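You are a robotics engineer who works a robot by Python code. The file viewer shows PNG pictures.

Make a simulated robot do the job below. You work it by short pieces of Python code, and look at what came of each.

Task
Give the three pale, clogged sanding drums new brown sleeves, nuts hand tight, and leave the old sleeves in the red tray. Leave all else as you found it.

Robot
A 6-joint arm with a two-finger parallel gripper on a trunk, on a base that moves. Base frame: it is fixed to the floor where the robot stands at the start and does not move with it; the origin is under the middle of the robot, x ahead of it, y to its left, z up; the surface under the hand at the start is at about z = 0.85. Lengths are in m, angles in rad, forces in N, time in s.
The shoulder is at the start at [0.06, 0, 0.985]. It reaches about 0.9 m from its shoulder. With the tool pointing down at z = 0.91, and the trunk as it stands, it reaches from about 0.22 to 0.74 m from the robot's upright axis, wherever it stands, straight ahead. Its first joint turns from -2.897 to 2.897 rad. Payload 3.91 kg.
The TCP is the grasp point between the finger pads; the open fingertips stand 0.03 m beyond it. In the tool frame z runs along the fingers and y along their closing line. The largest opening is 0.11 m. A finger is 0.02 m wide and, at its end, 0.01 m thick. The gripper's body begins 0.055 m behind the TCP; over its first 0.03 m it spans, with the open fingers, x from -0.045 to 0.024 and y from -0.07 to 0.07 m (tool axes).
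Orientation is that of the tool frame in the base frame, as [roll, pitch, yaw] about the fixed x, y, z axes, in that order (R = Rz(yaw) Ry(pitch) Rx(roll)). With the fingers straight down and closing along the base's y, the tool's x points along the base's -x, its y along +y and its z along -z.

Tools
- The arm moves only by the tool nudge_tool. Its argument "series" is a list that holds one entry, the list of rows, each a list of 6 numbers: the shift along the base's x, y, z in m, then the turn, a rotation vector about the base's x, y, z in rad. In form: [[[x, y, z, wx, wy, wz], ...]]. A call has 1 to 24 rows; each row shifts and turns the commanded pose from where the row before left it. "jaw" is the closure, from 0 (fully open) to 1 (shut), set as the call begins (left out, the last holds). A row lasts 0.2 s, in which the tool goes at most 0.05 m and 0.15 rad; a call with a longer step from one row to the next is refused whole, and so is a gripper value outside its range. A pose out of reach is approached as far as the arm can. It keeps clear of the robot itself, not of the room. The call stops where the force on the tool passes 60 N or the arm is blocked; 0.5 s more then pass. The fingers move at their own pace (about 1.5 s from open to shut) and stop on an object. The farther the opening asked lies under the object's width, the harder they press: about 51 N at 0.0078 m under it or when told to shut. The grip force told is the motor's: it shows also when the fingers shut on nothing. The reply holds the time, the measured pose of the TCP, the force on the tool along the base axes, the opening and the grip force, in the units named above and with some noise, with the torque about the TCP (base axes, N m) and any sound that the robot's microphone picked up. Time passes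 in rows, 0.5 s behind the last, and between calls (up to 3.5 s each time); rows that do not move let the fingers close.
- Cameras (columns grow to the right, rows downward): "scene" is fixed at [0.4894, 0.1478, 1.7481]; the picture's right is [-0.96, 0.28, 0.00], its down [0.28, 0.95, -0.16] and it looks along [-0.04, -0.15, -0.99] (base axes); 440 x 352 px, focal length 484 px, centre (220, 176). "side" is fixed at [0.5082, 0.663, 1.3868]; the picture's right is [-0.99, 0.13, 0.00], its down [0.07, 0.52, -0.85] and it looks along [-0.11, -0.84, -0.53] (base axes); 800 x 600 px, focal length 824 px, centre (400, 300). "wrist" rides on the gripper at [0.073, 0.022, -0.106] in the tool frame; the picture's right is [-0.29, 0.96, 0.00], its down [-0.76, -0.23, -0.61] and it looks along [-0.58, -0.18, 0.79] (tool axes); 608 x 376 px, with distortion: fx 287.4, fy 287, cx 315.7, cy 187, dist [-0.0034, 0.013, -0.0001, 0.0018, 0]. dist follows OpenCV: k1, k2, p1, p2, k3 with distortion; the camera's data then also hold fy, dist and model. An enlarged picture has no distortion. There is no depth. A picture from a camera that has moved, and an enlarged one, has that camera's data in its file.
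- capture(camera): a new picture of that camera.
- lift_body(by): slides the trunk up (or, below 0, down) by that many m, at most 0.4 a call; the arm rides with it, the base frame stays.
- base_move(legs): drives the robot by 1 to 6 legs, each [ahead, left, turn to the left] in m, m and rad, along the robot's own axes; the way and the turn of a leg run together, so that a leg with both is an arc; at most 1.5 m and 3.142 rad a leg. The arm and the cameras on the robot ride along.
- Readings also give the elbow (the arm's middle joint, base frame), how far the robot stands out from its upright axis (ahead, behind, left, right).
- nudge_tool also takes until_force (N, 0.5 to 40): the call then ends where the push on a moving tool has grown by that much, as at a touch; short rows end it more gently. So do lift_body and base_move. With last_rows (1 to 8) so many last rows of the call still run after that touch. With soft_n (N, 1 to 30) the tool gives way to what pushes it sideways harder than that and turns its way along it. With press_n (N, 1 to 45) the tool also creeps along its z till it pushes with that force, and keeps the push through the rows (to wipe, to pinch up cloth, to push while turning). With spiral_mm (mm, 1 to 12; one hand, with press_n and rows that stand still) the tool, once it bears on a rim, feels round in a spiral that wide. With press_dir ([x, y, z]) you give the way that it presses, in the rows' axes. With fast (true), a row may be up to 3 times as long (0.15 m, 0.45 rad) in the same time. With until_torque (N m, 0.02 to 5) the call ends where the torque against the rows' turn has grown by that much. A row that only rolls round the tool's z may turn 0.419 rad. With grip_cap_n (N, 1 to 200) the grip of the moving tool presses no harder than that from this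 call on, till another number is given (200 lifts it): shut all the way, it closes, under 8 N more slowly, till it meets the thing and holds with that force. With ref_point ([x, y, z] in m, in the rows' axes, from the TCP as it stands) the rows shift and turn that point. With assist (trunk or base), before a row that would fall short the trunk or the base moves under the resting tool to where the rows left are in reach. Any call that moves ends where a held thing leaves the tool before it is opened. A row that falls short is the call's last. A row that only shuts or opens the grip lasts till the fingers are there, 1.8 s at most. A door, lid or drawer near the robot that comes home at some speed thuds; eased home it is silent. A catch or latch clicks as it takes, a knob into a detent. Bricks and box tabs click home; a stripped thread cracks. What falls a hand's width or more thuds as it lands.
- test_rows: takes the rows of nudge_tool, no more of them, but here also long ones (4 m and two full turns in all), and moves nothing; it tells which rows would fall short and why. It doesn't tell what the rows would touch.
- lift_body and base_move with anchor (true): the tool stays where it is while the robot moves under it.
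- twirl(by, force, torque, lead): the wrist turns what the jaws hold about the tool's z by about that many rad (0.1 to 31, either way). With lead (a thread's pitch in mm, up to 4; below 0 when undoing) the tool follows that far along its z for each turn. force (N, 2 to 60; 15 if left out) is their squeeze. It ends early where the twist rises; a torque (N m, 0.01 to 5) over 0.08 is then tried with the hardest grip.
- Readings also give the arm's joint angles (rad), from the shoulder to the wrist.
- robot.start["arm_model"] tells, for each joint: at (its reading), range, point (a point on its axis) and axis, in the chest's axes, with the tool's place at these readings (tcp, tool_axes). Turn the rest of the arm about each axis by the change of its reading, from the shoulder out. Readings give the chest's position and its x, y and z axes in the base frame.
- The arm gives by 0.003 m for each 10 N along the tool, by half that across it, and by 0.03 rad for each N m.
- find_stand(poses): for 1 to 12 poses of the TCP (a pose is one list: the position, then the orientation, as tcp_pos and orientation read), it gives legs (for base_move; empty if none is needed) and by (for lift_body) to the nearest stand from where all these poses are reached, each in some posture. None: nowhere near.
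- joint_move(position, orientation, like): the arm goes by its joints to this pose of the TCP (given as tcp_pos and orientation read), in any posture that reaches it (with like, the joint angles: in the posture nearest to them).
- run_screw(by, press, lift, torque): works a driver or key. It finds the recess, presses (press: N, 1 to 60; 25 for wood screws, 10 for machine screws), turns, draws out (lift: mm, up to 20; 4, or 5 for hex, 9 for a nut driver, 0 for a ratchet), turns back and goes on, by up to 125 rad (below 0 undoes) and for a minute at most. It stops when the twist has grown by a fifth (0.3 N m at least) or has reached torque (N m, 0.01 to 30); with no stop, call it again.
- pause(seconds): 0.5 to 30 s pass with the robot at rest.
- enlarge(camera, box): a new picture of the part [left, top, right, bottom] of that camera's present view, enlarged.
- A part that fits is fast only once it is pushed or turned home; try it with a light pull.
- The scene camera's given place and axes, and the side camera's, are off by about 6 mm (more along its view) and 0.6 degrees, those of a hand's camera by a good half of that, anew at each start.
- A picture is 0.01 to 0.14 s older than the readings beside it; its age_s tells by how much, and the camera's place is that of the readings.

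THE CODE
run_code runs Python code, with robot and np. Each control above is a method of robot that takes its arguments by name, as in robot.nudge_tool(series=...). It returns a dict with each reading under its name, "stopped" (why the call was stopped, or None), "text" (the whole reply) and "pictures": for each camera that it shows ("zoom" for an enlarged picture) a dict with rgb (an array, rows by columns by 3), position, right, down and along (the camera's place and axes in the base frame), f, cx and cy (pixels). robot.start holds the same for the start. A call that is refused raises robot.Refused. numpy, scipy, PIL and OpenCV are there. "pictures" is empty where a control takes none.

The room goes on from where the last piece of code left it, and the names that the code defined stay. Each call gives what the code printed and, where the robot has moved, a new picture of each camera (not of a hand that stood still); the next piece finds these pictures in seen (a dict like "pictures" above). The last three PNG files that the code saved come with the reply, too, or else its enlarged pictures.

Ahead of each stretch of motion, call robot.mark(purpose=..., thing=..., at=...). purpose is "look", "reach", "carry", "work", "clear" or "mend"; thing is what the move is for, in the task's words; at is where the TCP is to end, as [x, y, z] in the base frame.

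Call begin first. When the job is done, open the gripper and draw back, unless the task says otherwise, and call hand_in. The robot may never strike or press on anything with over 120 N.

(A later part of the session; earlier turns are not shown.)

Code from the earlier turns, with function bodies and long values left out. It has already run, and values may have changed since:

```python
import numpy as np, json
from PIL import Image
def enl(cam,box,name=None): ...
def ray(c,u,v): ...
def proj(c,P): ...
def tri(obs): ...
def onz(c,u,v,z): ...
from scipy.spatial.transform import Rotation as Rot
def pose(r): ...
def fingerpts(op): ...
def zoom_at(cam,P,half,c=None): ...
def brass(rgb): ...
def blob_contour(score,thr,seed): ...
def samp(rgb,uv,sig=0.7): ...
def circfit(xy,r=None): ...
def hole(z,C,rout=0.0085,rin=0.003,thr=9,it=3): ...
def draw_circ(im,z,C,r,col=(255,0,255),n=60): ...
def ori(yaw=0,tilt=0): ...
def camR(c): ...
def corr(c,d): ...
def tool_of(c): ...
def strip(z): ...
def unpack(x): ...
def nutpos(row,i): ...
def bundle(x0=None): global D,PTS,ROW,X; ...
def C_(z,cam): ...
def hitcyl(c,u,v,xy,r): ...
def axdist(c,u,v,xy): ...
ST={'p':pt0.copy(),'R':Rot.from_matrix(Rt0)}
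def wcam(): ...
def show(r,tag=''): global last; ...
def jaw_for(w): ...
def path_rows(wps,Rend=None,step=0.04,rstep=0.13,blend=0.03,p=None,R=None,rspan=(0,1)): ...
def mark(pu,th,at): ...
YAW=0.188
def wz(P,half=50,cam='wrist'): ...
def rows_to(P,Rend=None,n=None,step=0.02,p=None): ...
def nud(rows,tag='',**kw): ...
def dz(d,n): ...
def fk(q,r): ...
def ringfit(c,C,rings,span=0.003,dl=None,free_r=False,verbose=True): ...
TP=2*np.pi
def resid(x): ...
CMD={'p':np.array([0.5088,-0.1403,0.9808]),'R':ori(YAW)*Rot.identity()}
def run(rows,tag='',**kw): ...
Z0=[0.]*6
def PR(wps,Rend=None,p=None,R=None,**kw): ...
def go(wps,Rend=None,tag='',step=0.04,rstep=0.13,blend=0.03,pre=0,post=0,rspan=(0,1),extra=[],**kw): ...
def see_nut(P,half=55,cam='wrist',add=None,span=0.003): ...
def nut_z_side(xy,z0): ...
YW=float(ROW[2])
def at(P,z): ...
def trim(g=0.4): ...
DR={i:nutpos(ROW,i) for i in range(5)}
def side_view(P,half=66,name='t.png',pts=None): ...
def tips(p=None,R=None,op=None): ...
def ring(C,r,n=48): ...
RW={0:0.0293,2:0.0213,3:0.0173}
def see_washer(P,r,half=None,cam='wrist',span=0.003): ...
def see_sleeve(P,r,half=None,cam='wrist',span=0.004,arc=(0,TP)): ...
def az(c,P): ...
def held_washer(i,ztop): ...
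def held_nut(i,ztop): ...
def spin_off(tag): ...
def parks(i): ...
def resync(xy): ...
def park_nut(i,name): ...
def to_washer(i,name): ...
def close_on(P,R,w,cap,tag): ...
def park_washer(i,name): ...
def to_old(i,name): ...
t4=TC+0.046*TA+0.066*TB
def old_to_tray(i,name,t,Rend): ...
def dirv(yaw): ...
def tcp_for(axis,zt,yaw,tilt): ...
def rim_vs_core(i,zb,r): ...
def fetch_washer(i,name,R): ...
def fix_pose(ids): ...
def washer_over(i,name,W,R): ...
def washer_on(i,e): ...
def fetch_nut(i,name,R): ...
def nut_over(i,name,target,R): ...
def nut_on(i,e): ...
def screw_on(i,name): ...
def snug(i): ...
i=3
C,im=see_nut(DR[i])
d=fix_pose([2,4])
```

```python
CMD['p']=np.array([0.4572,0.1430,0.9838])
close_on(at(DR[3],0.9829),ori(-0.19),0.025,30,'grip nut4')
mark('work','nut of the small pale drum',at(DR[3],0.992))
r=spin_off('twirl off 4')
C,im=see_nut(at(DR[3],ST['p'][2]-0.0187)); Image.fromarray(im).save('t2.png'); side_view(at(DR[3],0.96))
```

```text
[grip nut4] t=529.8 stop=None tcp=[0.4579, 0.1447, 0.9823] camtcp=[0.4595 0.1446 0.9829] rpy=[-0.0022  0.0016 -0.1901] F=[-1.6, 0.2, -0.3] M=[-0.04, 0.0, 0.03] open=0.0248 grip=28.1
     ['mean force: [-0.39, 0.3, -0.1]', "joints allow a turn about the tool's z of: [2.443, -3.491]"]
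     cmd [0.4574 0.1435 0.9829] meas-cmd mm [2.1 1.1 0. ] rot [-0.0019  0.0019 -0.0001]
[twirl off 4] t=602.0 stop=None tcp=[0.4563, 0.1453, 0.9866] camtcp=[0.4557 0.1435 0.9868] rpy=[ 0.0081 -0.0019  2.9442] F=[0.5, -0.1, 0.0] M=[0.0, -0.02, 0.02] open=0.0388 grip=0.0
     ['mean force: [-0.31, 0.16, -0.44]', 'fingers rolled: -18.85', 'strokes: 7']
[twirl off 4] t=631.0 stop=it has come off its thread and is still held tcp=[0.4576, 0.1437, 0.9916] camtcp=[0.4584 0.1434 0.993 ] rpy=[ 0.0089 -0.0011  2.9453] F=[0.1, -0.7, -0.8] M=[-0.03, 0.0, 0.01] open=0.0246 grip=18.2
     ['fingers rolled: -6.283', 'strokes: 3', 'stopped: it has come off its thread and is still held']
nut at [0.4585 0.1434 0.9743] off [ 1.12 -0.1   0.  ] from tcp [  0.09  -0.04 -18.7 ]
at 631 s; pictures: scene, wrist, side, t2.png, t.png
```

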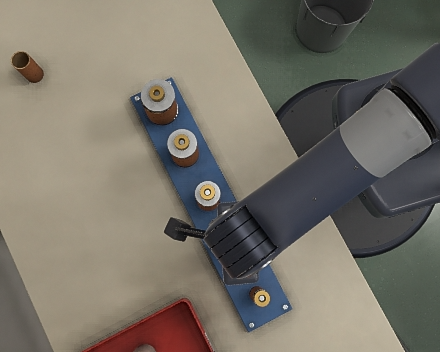

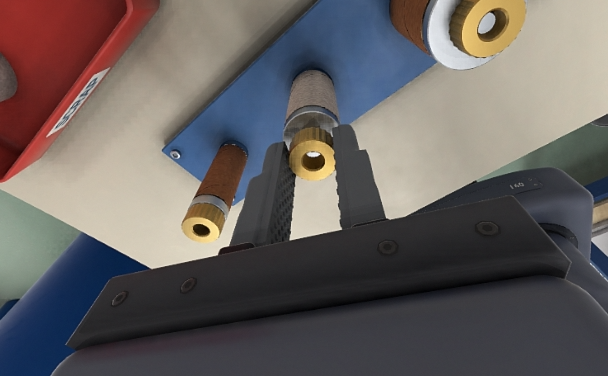

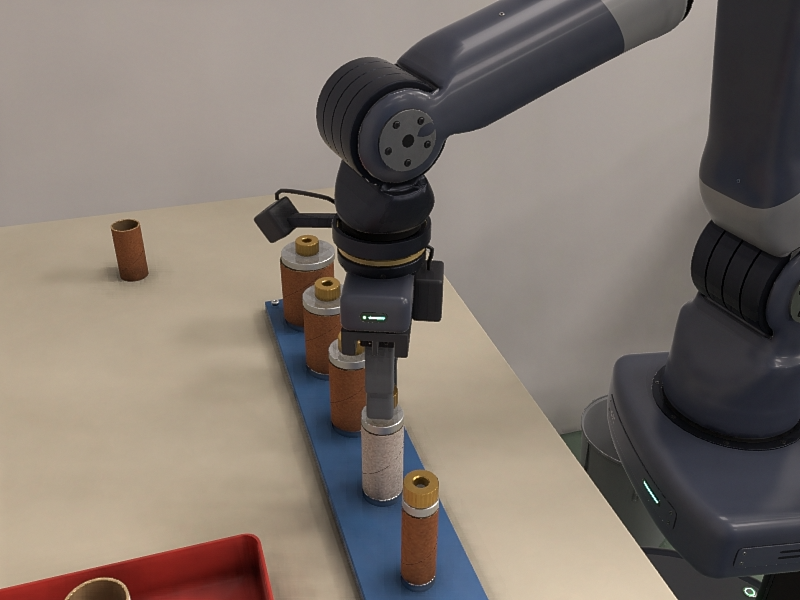

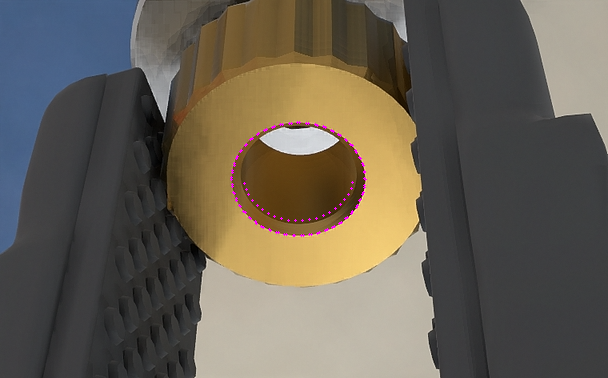

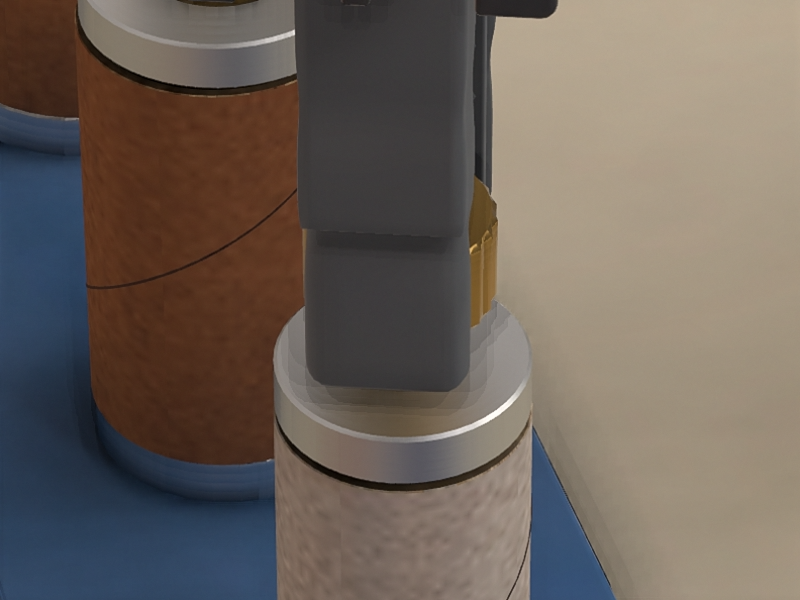

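```python
park_nut(3,'small pale drum')
assert last['stopped'] and last['opening']>0.02
C=to_washer(3,'small pale drum')
```

```text
[nut to park] t=634.5 stop=None tcp=[0.3372, 0.0819, 0.8882] camtcp=[0.3381 0.082  0.8899] rpy=[ 0.0048 -0.0013  1.7665] F=[-0.2, 0.0, -0.7] M=[0.01, -0.05, -0.03] open=0.0245 grip=29.6
     ["joints allow a turn about the tool's z of: [4.363, -1.396]"]
     cmd [0.3391 0.0803 0.888 ] meas-cmd mm [-1.   1.7  1.9] rot [0.0003 0.0049 0.0074]
[nut down] t=636.9 stop=stopped in row 9: the force on the tool changed by as much as was asked; the commanded pose now lies on the row's line, as far along as the tool got tcp=[0.3397, 0.0812, 0.8812] camtcp=[0.3397 0.0811 0.8818] rpy=[0.0049 0.0005 1.7652] F=[-0.6, -0.1, 1.0] M=[0.0, -0.02, -0.07] open=0.0245 grip=29.8
     ["joints allow a turn about the tool's z of: [4.363, -1.396]", "stopped in row 9: the force on the tool changed by as much as was asked; the commanded pose now lies on the row's line, as far along as the tool got"]
     cmd [0.3391 0.0803 0.8818] meas-cmd mm [0.5 0.8 0. ] rot [-0.0014  0.0047  0.0061]
[to washer] t=640.6 stop=None tcp=[0.4572, 0.1437, 0.9755] camtcp=[0.4561 0.1445 0.9761] rpy=[0.0055 0.0003 1.7659] F=[-0.6, -0.2, 0.0] M=[0.04, -0.02, 0.0] open=0.0525 grip=0.0
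     ['mean force: [0.04, 0.42, 0.31]', "joints allow a turn about the tool's z of: [4.363, -1.571]"]
     cmd [0.4574 0.1435 0.9752] meas-cmd mm [-1.3  1.   0.9] rot [-0.0013  0.0054  0.0069]
washer at [0.4569 0.1443 0.951 ] dr -0.11 off [-0.45  0.78  0.  ] from tcp [  0.8   -0.21 -25.06]
at 641 s; pictures: scene, wrist, side, t2.png, t.png
```

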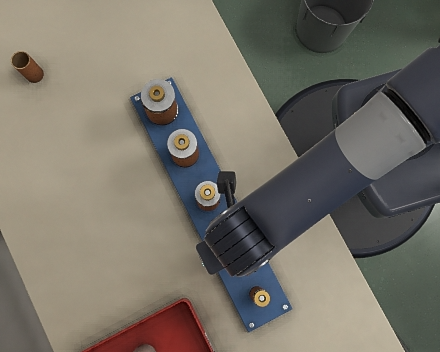

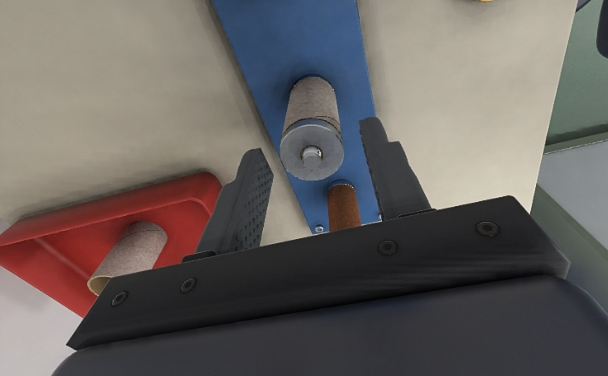

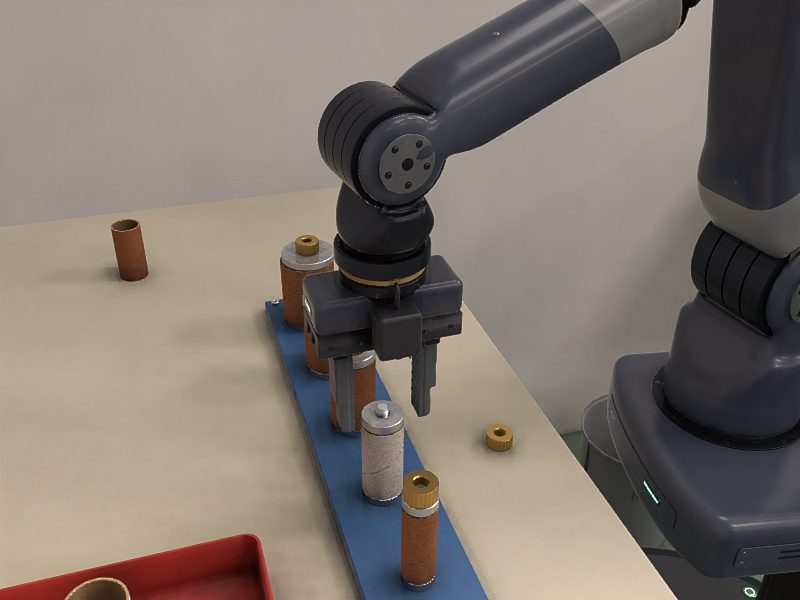

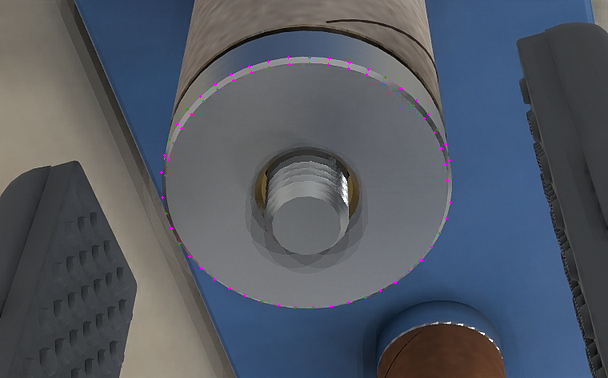

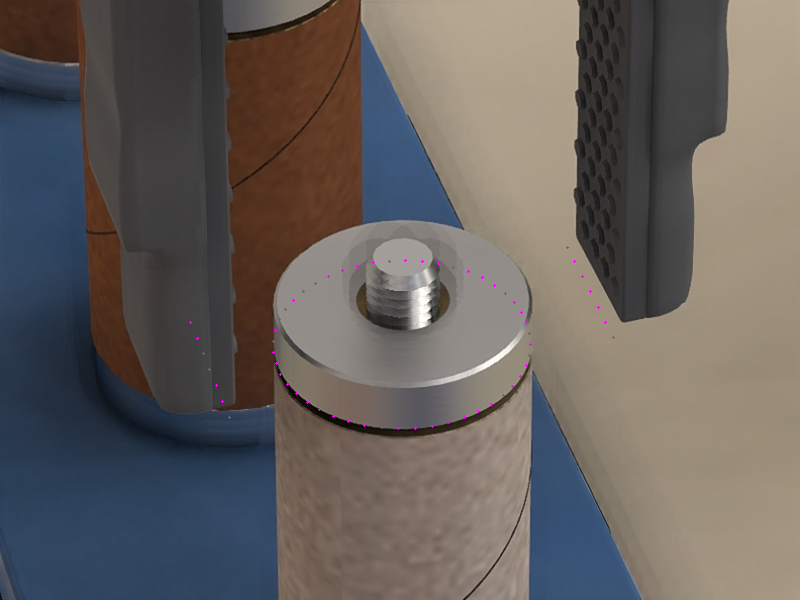

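```python
CMD['R']=Rot.from_rotvec([-0.0008,0.005,0.0068])*CMD['R']
CMD['p']=CMD['p']+[-0.0009,0.0003,0.0006]
def park_washer(i,name):
    pn,pw=parks(i)
    close_on(at(DR[i],0.975),ori(YW),2*RW[i],20,'grip washer')
    mark('carry','washer of the %s'%name,at(pw,0.8835))
    rows=dz(0.003,2)+dz(0.006,2)
    rows+=PR([at(DR[i],1.012),at(pw,1.012),at(pw,0.889)],ori(YW),p=CMD['p']+[0,0,0.018],step=0.03,blend=0.018)
    run(rows,'washer to park'); assert not last['stopped']
    side_view(at(DR[i],0.93),half=100,name='t3.png')
    run(dz(-0.001,10),'washer down',until_force=2.5); assert last['stopped']
park_washer(3,'small pale drum')
C=to_old(3,'small pale drum')
```

```text
[grip washer] t=642.1 stop=None tcp=[0.4584, 0.1431, 0.9735] camtcp=[0.4578 0.1432 0.9745] rpy=[-0.0035  0.0007  1.7548] F=[-0.6, -0.1, 0.9] M=[0.04, -0.01, -0.01] open=0.0336 grip=18.9
     ['mean force: [-0.01, -0.06, 0.31]', "joints allow a turn about the tool's z of: [4.363, -1.571]"]
     cmd [0.4574 0.1435 0.975 ] meas-cmd mm [ 0.4 -0.3 -0.5] rot [-0.0001 -0.0036 -0.0043]
[washer to park] t=645.4 stop=None tcp=[0.3246, 0.1639, 0.8878] camtcp=[0.3239 0.163  0.8888] rpy=[-0.0024 -0.0005  1.7557] F=[0.4, 0.4, 0.7] M=[0.01, 0.01, -0.02] open=0.0336 grip=17.8
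     ["joints allow a turn about the tool's z of: [4.189, -1.745]"]
     cmd [0.3232 0.1638 0.889 ] meas-cmd mm [ 0.7 -0.8 -0.2] rot [ 0.001  -0.0023 -0.0033]
[washer down] t=647.5 stop=stopped in row 8: the force on the tool changed by as much as was asked; the commanded pose now lies on the row's line, as far along as the tool got tcp=[0.3242, 0.1652, 0.8814] camtcp=[0.3237 0.165  0.8831] rpy=[-0.0039 -0.001   1.7553] F=[-0.4, 0.6, 1.1] M=[0.02, -0.01, -0.02] open=0.0336 grip=18.5
     ["joints allow a turn about the tool's z of: [4.189, -1.745]", "stopped in row 8: the force on the tool changed by as much as was asked; the commanded pose now lies on the row's line, as far along as the tool got"]
     cmd [0.3232 0.1638 0.8831] meas-cmd mm [0.5 1.3 0. ] rot [ 0.0017 -0.0037 -0.0037]
[to old sleeve] t=650.8 stop=None tcp=[0.4569, 0.1465, 0.9433] camtcp=[0.4578 0.1458 0.9447] rpy=[-0.0015  0.001   1.7568] F=[0.3, 0.0, 0.4] M=[0.03, 0.01, 0.03] open=0.0551 grip=0.0
     ['mean force: [0.25, 0.21, -0.45]', "joints allow a turn about the tool's z of: [4.363, -1.571]"]
     cmd [0.4574 0.1435 0.9455] meas-cmd mm [ 0.4  2.3 -0.8] rot [-0.0007 -0.0017 -0.0022]
sleeve at [0.4577 0.1434 0.9415] dr 0.17 off [ 0.32 -0.12  0.  ] from tcp [-0.05 -2.4  -3.16]
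at 651 s; pictures: scene, wrist, side, t3.png, t.png
```

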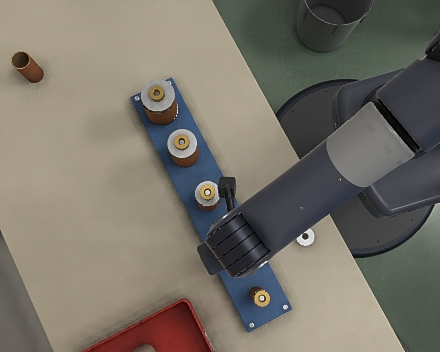

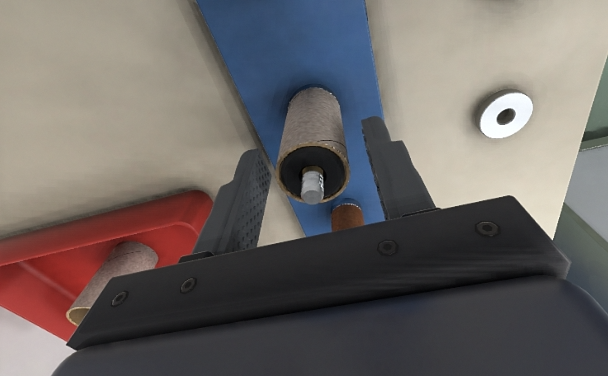

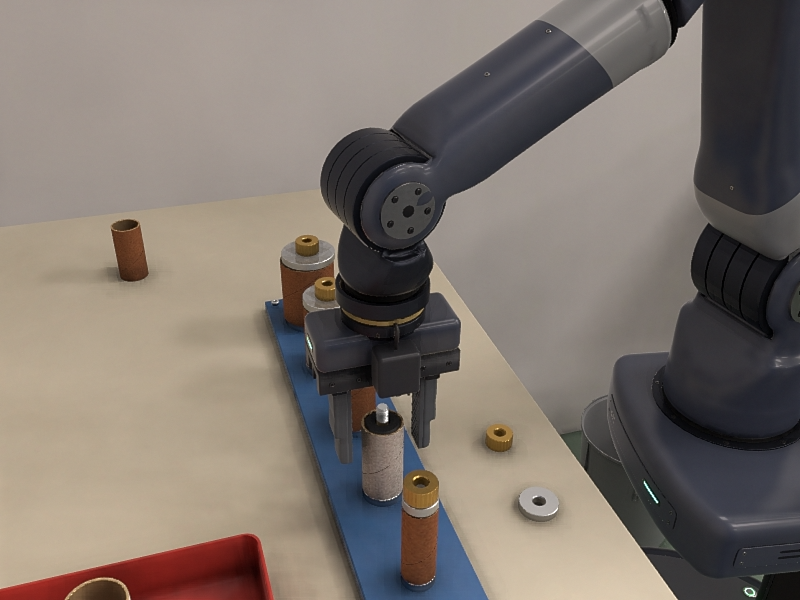

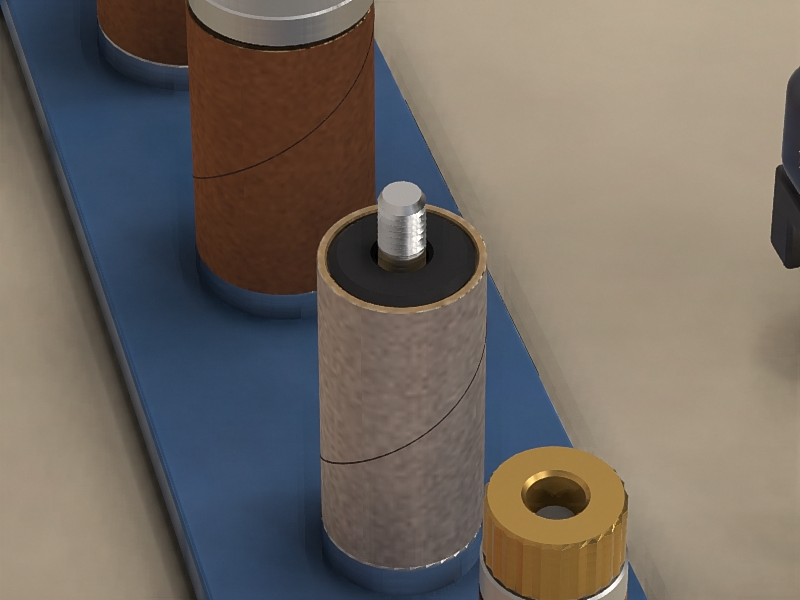

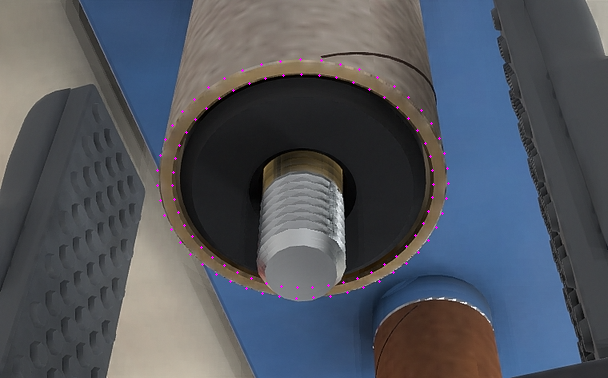

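```python
CMD['p']=CMD['p']+[0,0.0016,-0.0005]; CMD['R']=Rot.from_rotvec([0.0005,-0.002,-0.003])*CMD['R']
close_on(at(DR[3],0.9455),ori(YW),2*RW[3],16,'grip old4')
mark('work','old sleeve of the small pale drum',at(DR[3],1.05))
run(dz(0.002,2)+dz(0.005,5),'pull old4',until_force=15)
c=side_view(at(DR[3],0.93),half=100,name='t3.png')
assert not last['stopped'] and abs(last['wrist_force'][2])<4
C,im=see_sleeve(at(DR[3],ST['p'][2]-0.004),RW[3]); Image.fromarray(im).save('t2.png')
```

```text
[grip old4] t=652.5 stop=None tcp=[0.4591, 0.1433, 0.9455] camtcp=[0.4565 0.1441 0.9457] rpy=[0.0004 0.0023 1.7567] F=[0.4, 0.4, 1.4] M=[0.02, -0.08, -0.01] open=0.0346 grip=15.1
     ['mean force: [0.17, 0.06, 0.33]', "joints allow a turn about the tool's z of: [4.363, -1.571]"]
     cmd [0.4574 0.1435 0.9455] meas-cmd mm [-0.9  0.6  0.2] rot [-0.0023 -0.0001 -0.0023]
[pull old4] t=654.2 stop=None tcp=[0.4562, 0.1421, 0.9733] camtcp=[0.4575 0.1433 0.9743] rpy=[0.0016 0.0029 1.756 ] F=[0.2, 0.5, 0.6] M=[-0.03, -0.03, -0.02] open=0.0344 grip=13.9
     ["joints allow a turn about the tool's z of: [4.363, -1.571]"]
     cmd [0.4574 0.1435 0.9745] meas-cmd mm [ 0.1 -0.2 -0.2] rot [-0.0031  0.0011 -0.0031]
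sleeve at [0.4573 0.1436 0.9703] dr 0.03 off [-0.11  0.1   0.  ] from tcp [-0.26  0.28 -4.  ]
at 654 s; pictures: scene, wrist, side, t3.png, t2.png
```

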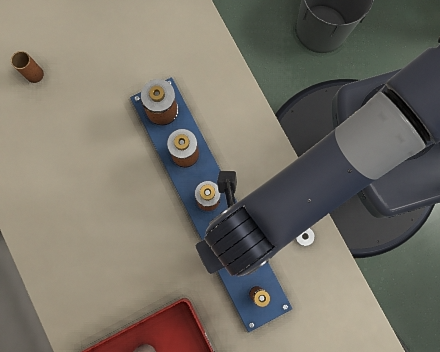

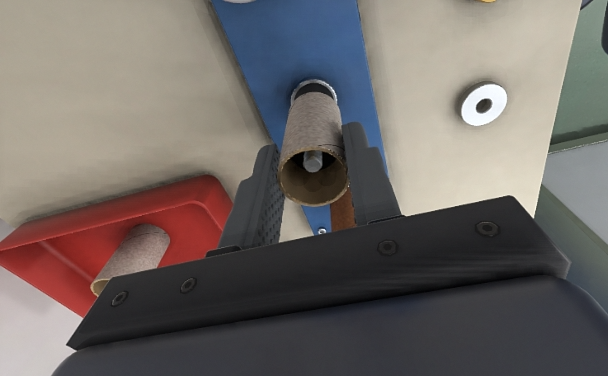

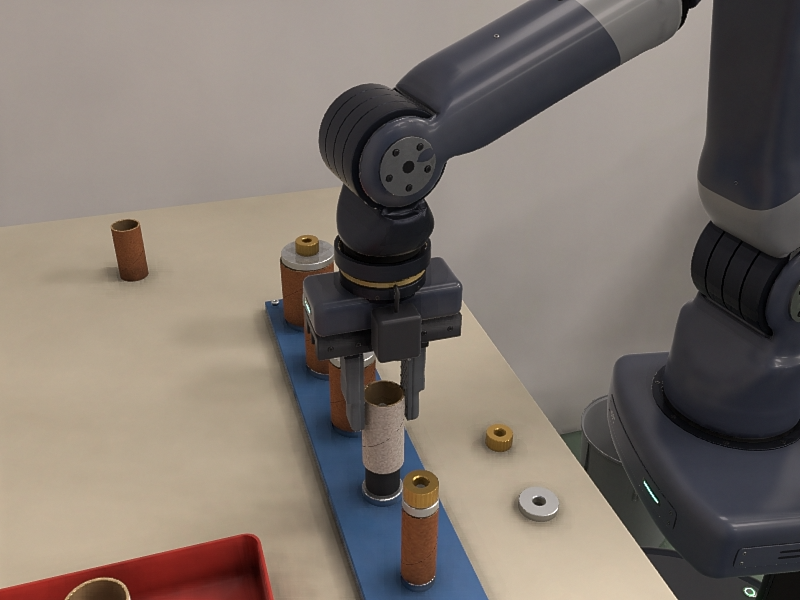

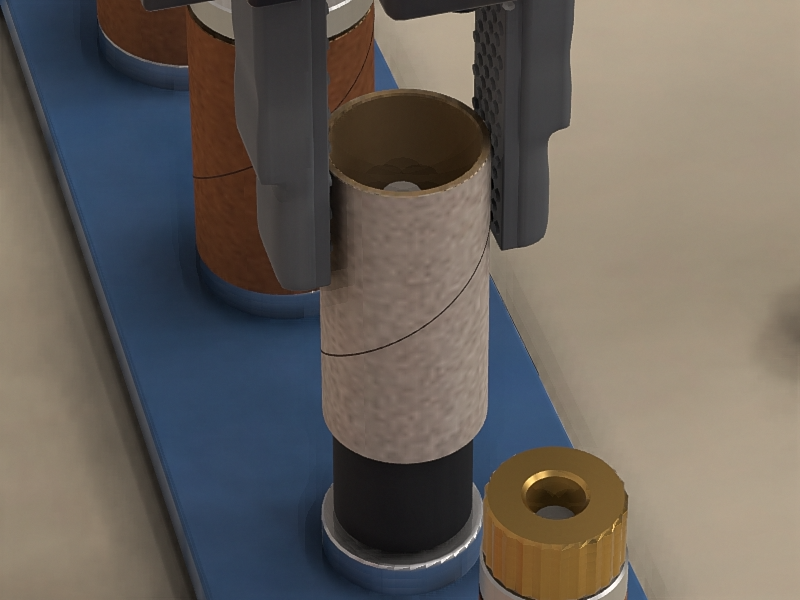

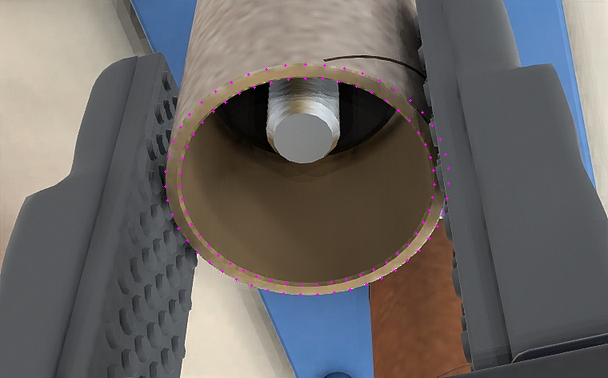

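```python
old_to_tray(3,'small pale drum',t4,ori(YAW))
```

```text
20 every row is in reach
[old to tray] t=659.2 stop=None tcp=[0.5953, 0.2789, 0.9373] camtcp=[0.5958 0.2783 0.9375] rpy=[0.0038 0.0002 0.1896] F=[-0.6, -0.5, -0.7] M=[0.02, 0.05, 0.01] open=0.0344 grip=14.1
     ["joints allow a turn about the tool's z of: [2.618, -3.316]"]
     cmd [0.5936 0.2796 0.936 ] meas-cmd mm [ 2.2 -1.3  1.5] rot [0.0037 0.0009 0.0016]
[old down] t=661.8 stop=stopped in row 10: the force on the tool changed by as much as was asked; the commanded pose now lies on the row's line, as far along as the tool got tcp=[0.5953, 0.2796, 0.929] camtcp=[0.5944 0.2793 0.9292] rpy=[0.0042 0.0009 0.1893] F=[-0.8, -0.3, 1.6] M=[0.0, 0.0, -0.01] open=0.0344 grip=14.2
     ["joints allow a turn about the tool's z of: [2.618, -3.316]", "stopped in row 10: the force on the tool changed by as much as was asked; the commanded pose now lies on the row's line, as far along as the tool got"]
     cmd [0.5936 0.2796 0.9292] meas-cmd mm [ 0.8 -0.3  0. ] rot [0.004  0.0016 0.0013]
at 662 s; pictures: scene, wrist, side
```

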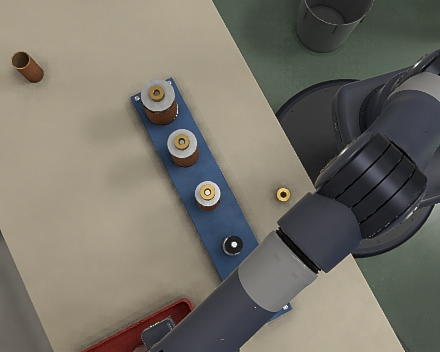

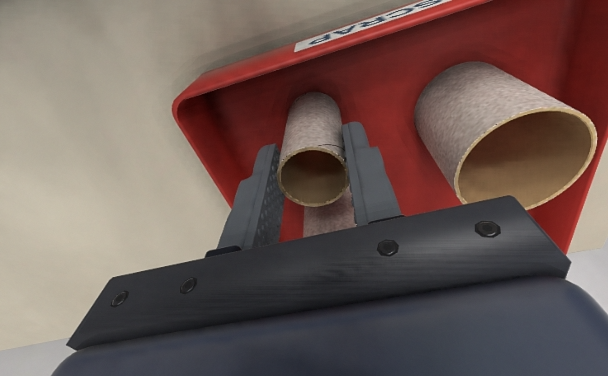

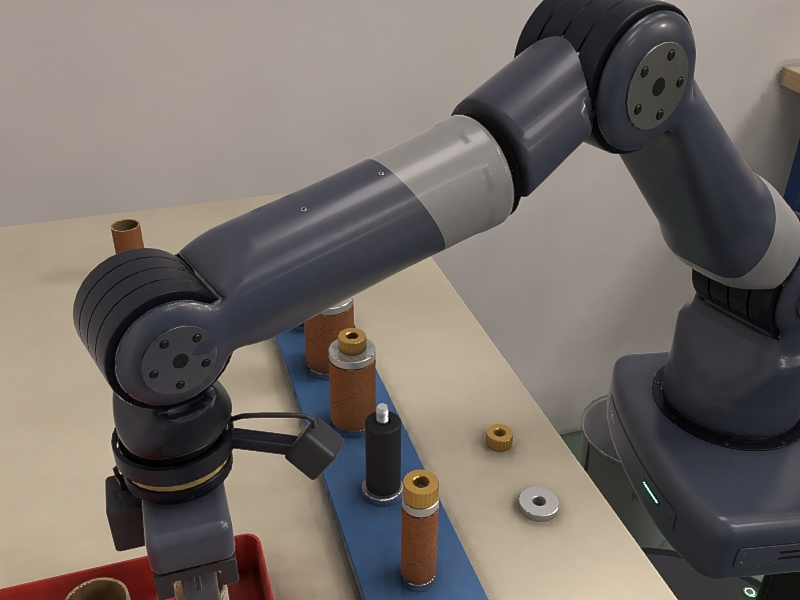

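```python
trim(0.5); CMD['R']=Rot.from_rotvec([0.0012,0.0003,0.0005])*CMD['R']
N1=np.array([0.7325,-0.2825,0.9215]); T1=0.34; Y1=-0.25
g=tcp_for(N1,0.926,Y1,T1); zt=ori(Y1,T1).as_matrix()[:,2]
mark('reach','small new brown sleeve',g)
rows=[Z0]*2+PR([at(t4,0.99),g-0.068*zt+[-0.003,0.0,0],g-0.014*zt],ori(Y1,T1),step=0.045,blend=0.03,rspan=(0.1,0.8))+[Z0]*2
tr=robot.test_rows(series=[rows])['text']; print(len(rows),tr); assert tr.startswith('every') and len(rows)<=24
Pp=CMD['p']+np.cumsum(np.array(rows)[:,:3],0); print(Pp[-9:])
```

```text
21 every row is in reach
[[ 0.6699 -0.1109  0.9901]
 [ 0.678  -0.1525  0.9901]
 [ 0.6861 -0.1941  0.9901]
 [ 0.6943 -0.2357  0.9901]
 [ 0.7057 -0.273   0.9794]
 [ 0.7178 -0.2789  0.951 ]
 [ 0.7225 -0.2799  0.9392]
 [ 0.7225 -0.2799  0.9392]
 [ 0.7225 -0.2799  0.9392]]
at 662 s; pictures: scene, wrist, side
```

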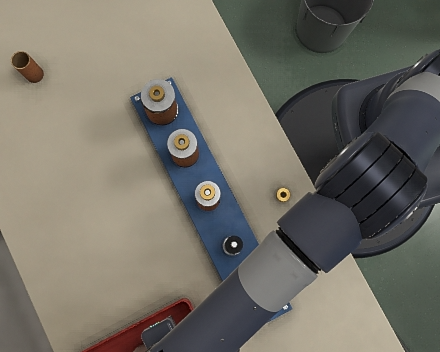

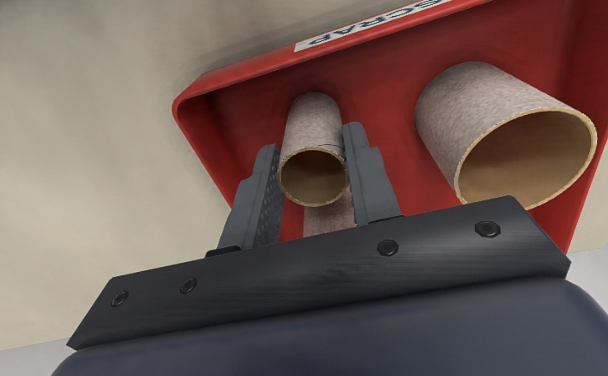

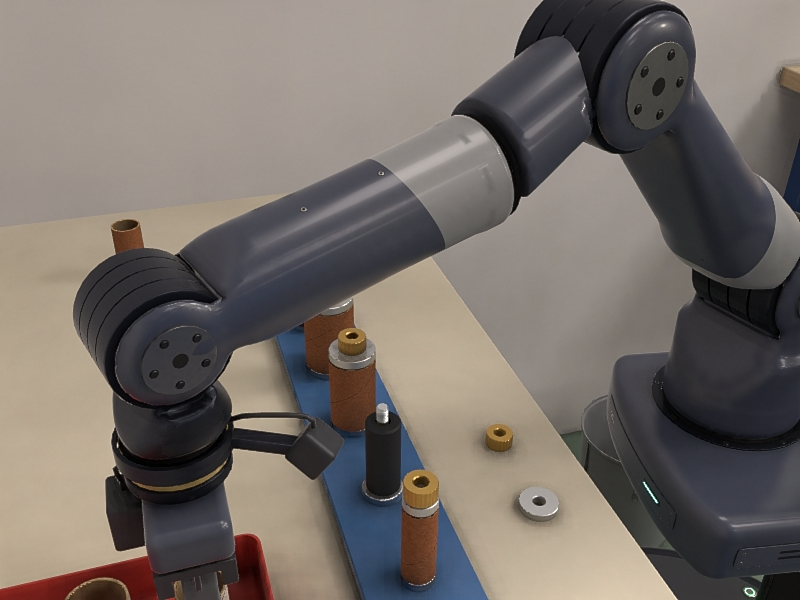

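```python
rows=[Z0]*2+PR([at(t4,0.99),g-0.068*zt,g-0.047*zt],ori(Y1,T1),step=0.047,blend=0.03,rspan=(0.1,0.8))+[[*map(float,0.011*zt),0,0,0]]*3+[Z0]
tr=robot.test_rows(series=[rows])['text']; print(len(rows),tr); assert tr.startswith('every') and len(rows)<=24
run(rows,'to N1',jaw=jaw_for(0.058))
C,im=see_sleeve(N1,RW[3],span=0.006); Image.fromarray(im).save('t.png')
```

```text
21 every row is in reach
[to N1] t=667.2 stop=None tcp=[0.7229, -0.279, 0.9394] camtcp=[ 0.724  -0.2788  0.9393] rpy=[-0.0007 -0.34   -0.2503] F=[0.4, -0.1, -0.3] M=[0.0, 0.01, -0.02] open=0.0583 grip=0.1
     ["joints allow a turn about the tool's z of: [3.142, -2.793]"]
     cmd [ 0.7225 -0.2799  0.9392] meas-cmd mm [1.5 1.2 0.1] rot [-0.0006  0.0002 -0.0005]
sleeve at [ 0.7317 -0.283   0.9215] dr -0.1 off [-0.78 -0.47  0.  ] from tcp [  7.72  -4.19 -17.78]
at 667 s; pictures: scene, wrist, side, t.png
```

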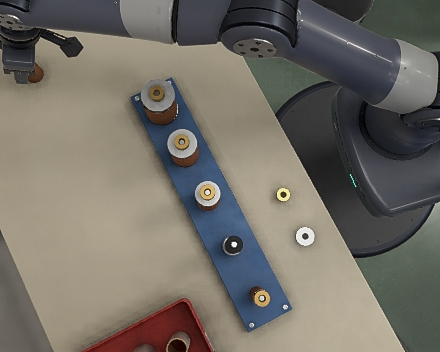

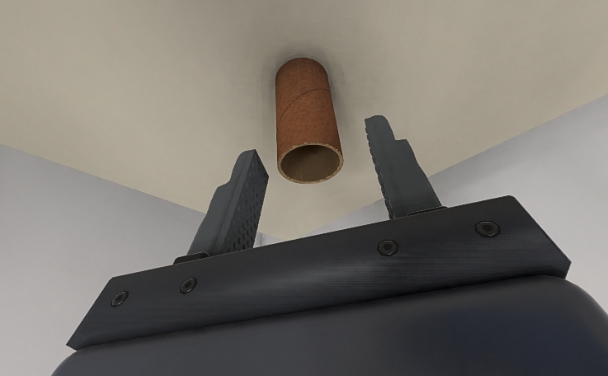

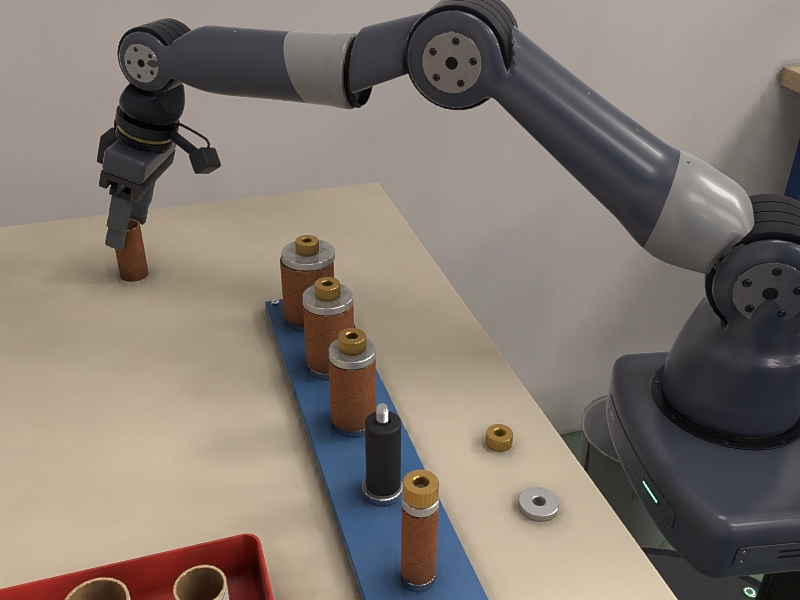

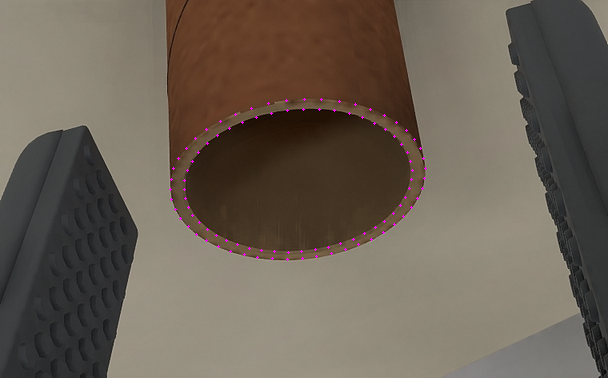

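```python
trim(0.6)
g=tcp_for(C,0.926,Y1,T1)
go([g],ori(Y1,T1),'down N1',step=0.007)
close_on(g,ori(Y1,T1),2*RW[3],18,'grip N1')
C2,im=see_sleeve(at(C,0.9215),RW[3])
off=Rot.from_euler('z',YAW-Y1).apply(C2-ST['p']); print('sleeve top from tcp',off)
h=at(DR[3],0.9475+0.0705)-off
mark('carry','small new brown sleeve',at(h,0.946))
rows=PR([at(g,0.975)-0.008*dirv(Y1),[0.62,-0.1,1.058],at(h,1.06),at(h,1.034)],ori(YAW,T1),step=0.045,blend=0.03,rspan=(0.1,0.85))+dz((h[2]-1.034)/3,3)+[Z0]*2
tr=robot.test_rows(series=[rows])['text']; print(len(rows),tr); assert tr.startswith('every')
run(rows,'N1 over drum')
d=fix_pose([2,4])
Q=rim_vs_core(3,ST['p'][2]+off[2]-0.0705,0.0173)
```

```text
[down N1] t=668.1 stop=None tcp=[0.7275, -0.2817, 0.9275] camtcp=[ 0.7263 -0.282   0.9287] rpy=[-0.0013 -0.3399 -0.2506] F=[-0.3, -0.3, 0.2] M=[0.0, 0.03, 0.01] open=0.0583 grip=0.0
     ["joints allow a turn about the tool's z of: [3.142, -2.793]"]
     cmd [ 0.7262 -0.2816  0.926 ] meas-cmd mm [ 0.  -0.4  2.7] rot [-0.0011  0.0004 -0.001 ]
[grip N1] t=671.2 stop=None tcp=[0.7273, -0.2814, 0.9272] camtcp=[ 0.726  -0.2817  0.9284] rpy=[-0.0016 -0.3382 -0.2506] F=[0.4, 0.7, 0.1] M=[0.02, -0.05, 0.04] open=0.0344 grip=14.9
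     ['mean force: [0.09, -0.09, -0.02]', "joints allow a turn about the tool's z of: [3.142, -2.793]"]
     cmd [ 0.7262 -0.2816  0.926 ] meas-cmd mm [-0.2 -0.1  2.4] rot [-0.001   0.0022 -0.0012]
sleeve at [ 0.733  -0.2836  0.9215] dr 0.15 off [ 1.3  -0.59  0.  ] from tcp [ 7.   -1.88 -6.91]
sleeve top from tcp [ 0.0071  0.0013 -0.0069]
20 every row is in reach
[N1 over drum] t=675.9 stop=None tcp=[0.449, 0.1403, 1.0252] camtcp=[0.45   0.1394 1.0248] rpy=[-0.0013 -0.3424  0.1811] F=[1.0, -0.2, 0.8] M=[0.03, -0.03, 0.03] open=0.0344 grip=15.1
     ['mean force: [0.02, -0.24, -0.04]', "joints allow a turn about the tool's z of: [2.793, -3.142]"]
     cmd [0.4503 0.1422 1.0249] meas-cmd mm [-0.2 -2.8 -0.1] rot [-0.0008 -0.0026 -0.0074]
pose fix mm [-1.95 -0.72 -0.12] [-0.2  0.4 -0.  -0.5]
wrist rim [0.4574 0.1406 0.9474] side rim [0.4552 0.1396 0.9474] both [0.4557 0.1409 0.9489] [0.5, 0.5] off mm [-1.69 -2.64]
at 676 s; pictures: scene, wrist, side, t.png
```

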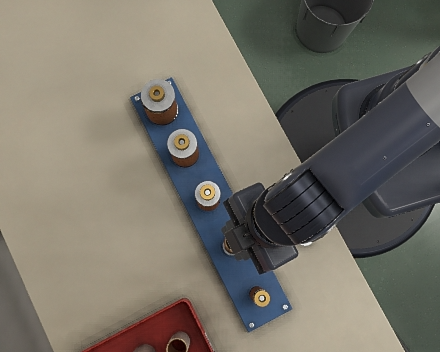

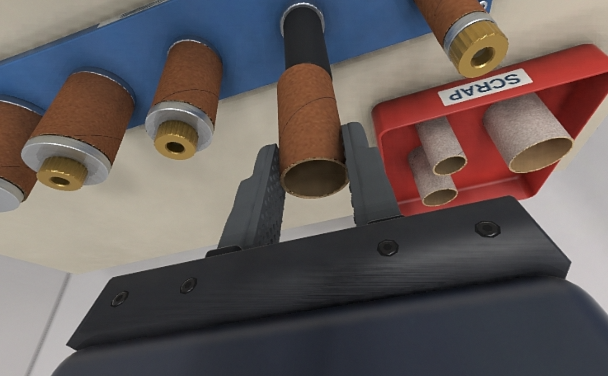

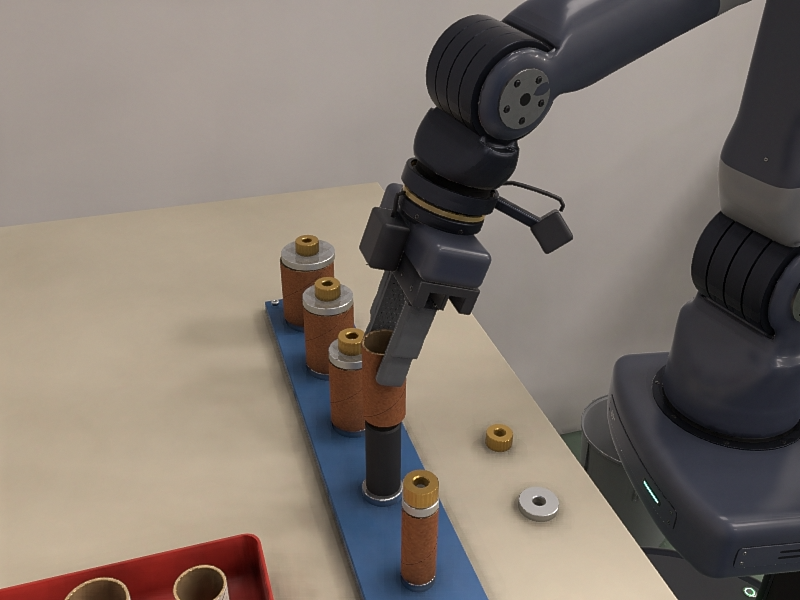

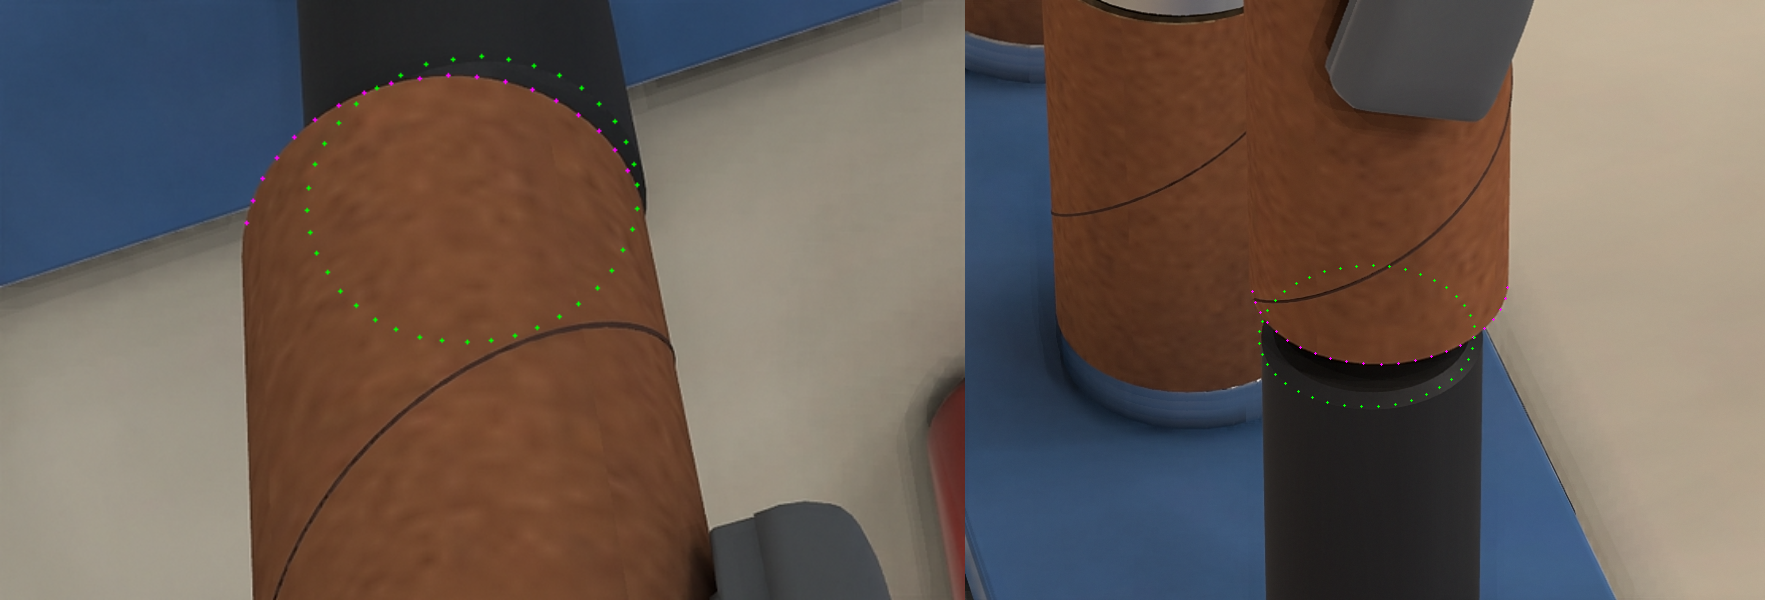

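```python
mark('work','small new brown sleeve',at(h,0.946))
run([[0.0005,0.00105,-0.0018,0.0002,0.0005,0]]*2+[Z0],'align N1')
d=fix_pose([2,4])
Q=rim_vs_core(3,Q[2]-0.0036,0.0173)
```

```text
[align N1] t=676.7 stop=None tcp=[0.4494, 0.1437, 1.0203] camtcp=[0.4504 0.1428 1.0217] rpy=[-0.0027 -0.3408  0.1831] F=[-0.1, -0.5, 0.8] M=[0.01, -0.01, -0.01] open=0.0344 grip=15.1
     ["joints allow a turn about the tool's z of: [2.793, -3.142]"]
     cmd [0.4513 0.1443 1.0213] meas-cmd mm [-0.8 -1.5  0.4] rot [-0.0027 -0.0023 -0.0058]
pose fix mm [-1.17 -0.9  -0.53] [-0.2 -0.2  0.   0. ]
wrist rim [0.457  0.1438 0.9453] side rim [0.4565 0.1444 0.9453] both [0.4567 0.144  0.9452] [0.3, 0.3] off mm [-0.68  0.5 ]
at 677 s; pictures: scene, wrist, side, t.png
```

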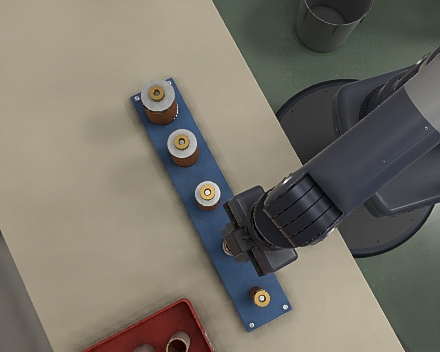

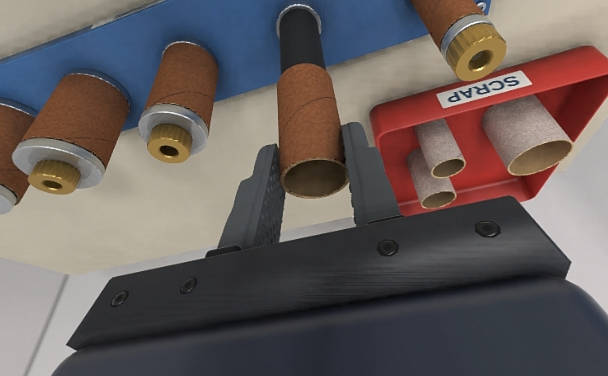

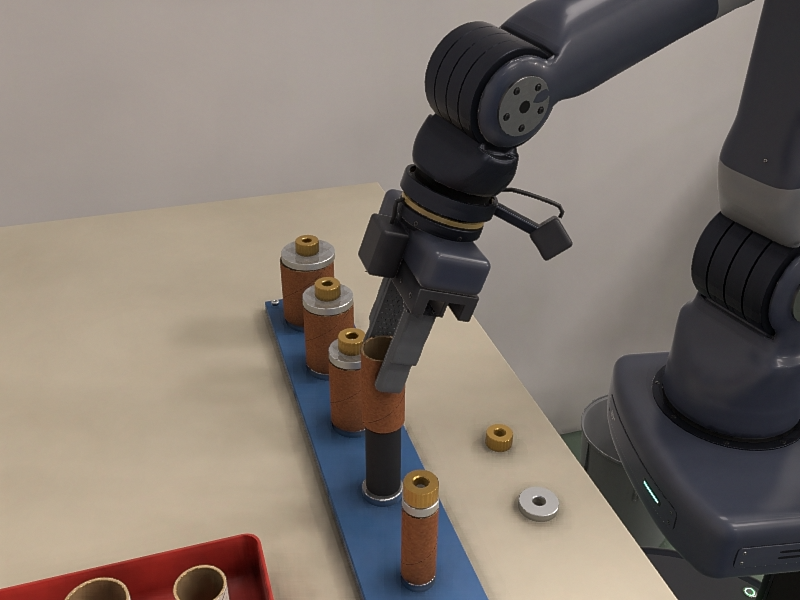

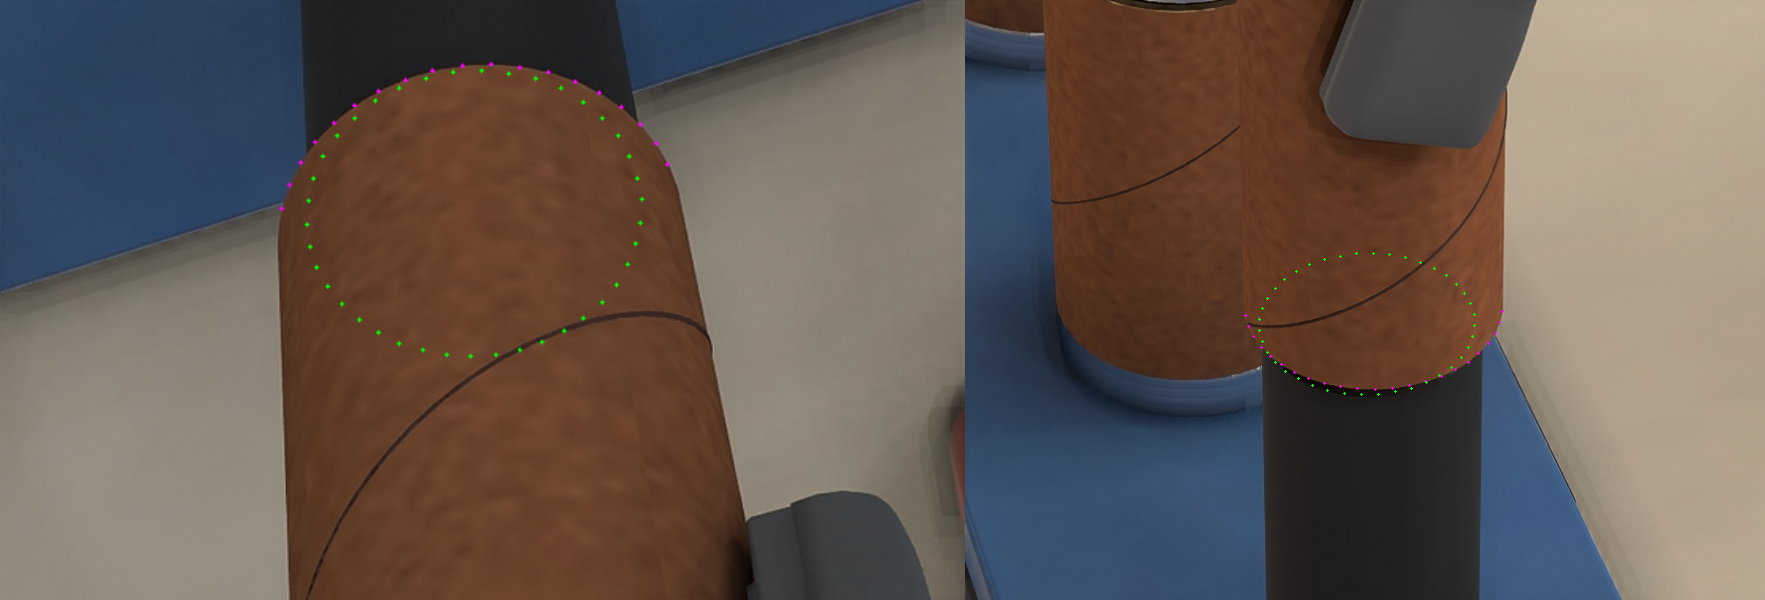

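```python
rows=[[0,-0.0001,-0.0015,0,0,0]]*2+dz(-0.002,3)+dz(-0.005,12)+dz(-0.0015,7)
run(rows,'slide N1',until_force=6)
c=side_view(at(DR[3],0.915),half=100)
```

```text
[slide N1] t=681.9 stop=stopped in row 23: the force on the tool changed by as much as was asked; the commanded pose now lies on the row's line, as far along as the tool got tcp=[0.4507, 0.142, 0.9463] camtcp=[0.4512 0.1421 0.9472] rpy=[-0.0018 -0.3425  0.1806] F=[-0.2, 0.3, 0.8] M=[0.04, -0.03, 0.0] open=0.0344 grip=15.5
     ["joints allow a turn about the tool's z of: [2.618, -3.142]", "stopped in row 23: the force on the tool changed by as much as was asked; the commanded pose now lies on the row's line, as far along as the tool got"]
     cmd [0.4513 0.1441 0.9472] meas-cmd mm [-0. -2.  0.] rot [-0.0016 -0.0038 -0.008 ]
at 682 s; pictures: scene, wrist, side, t.png
```

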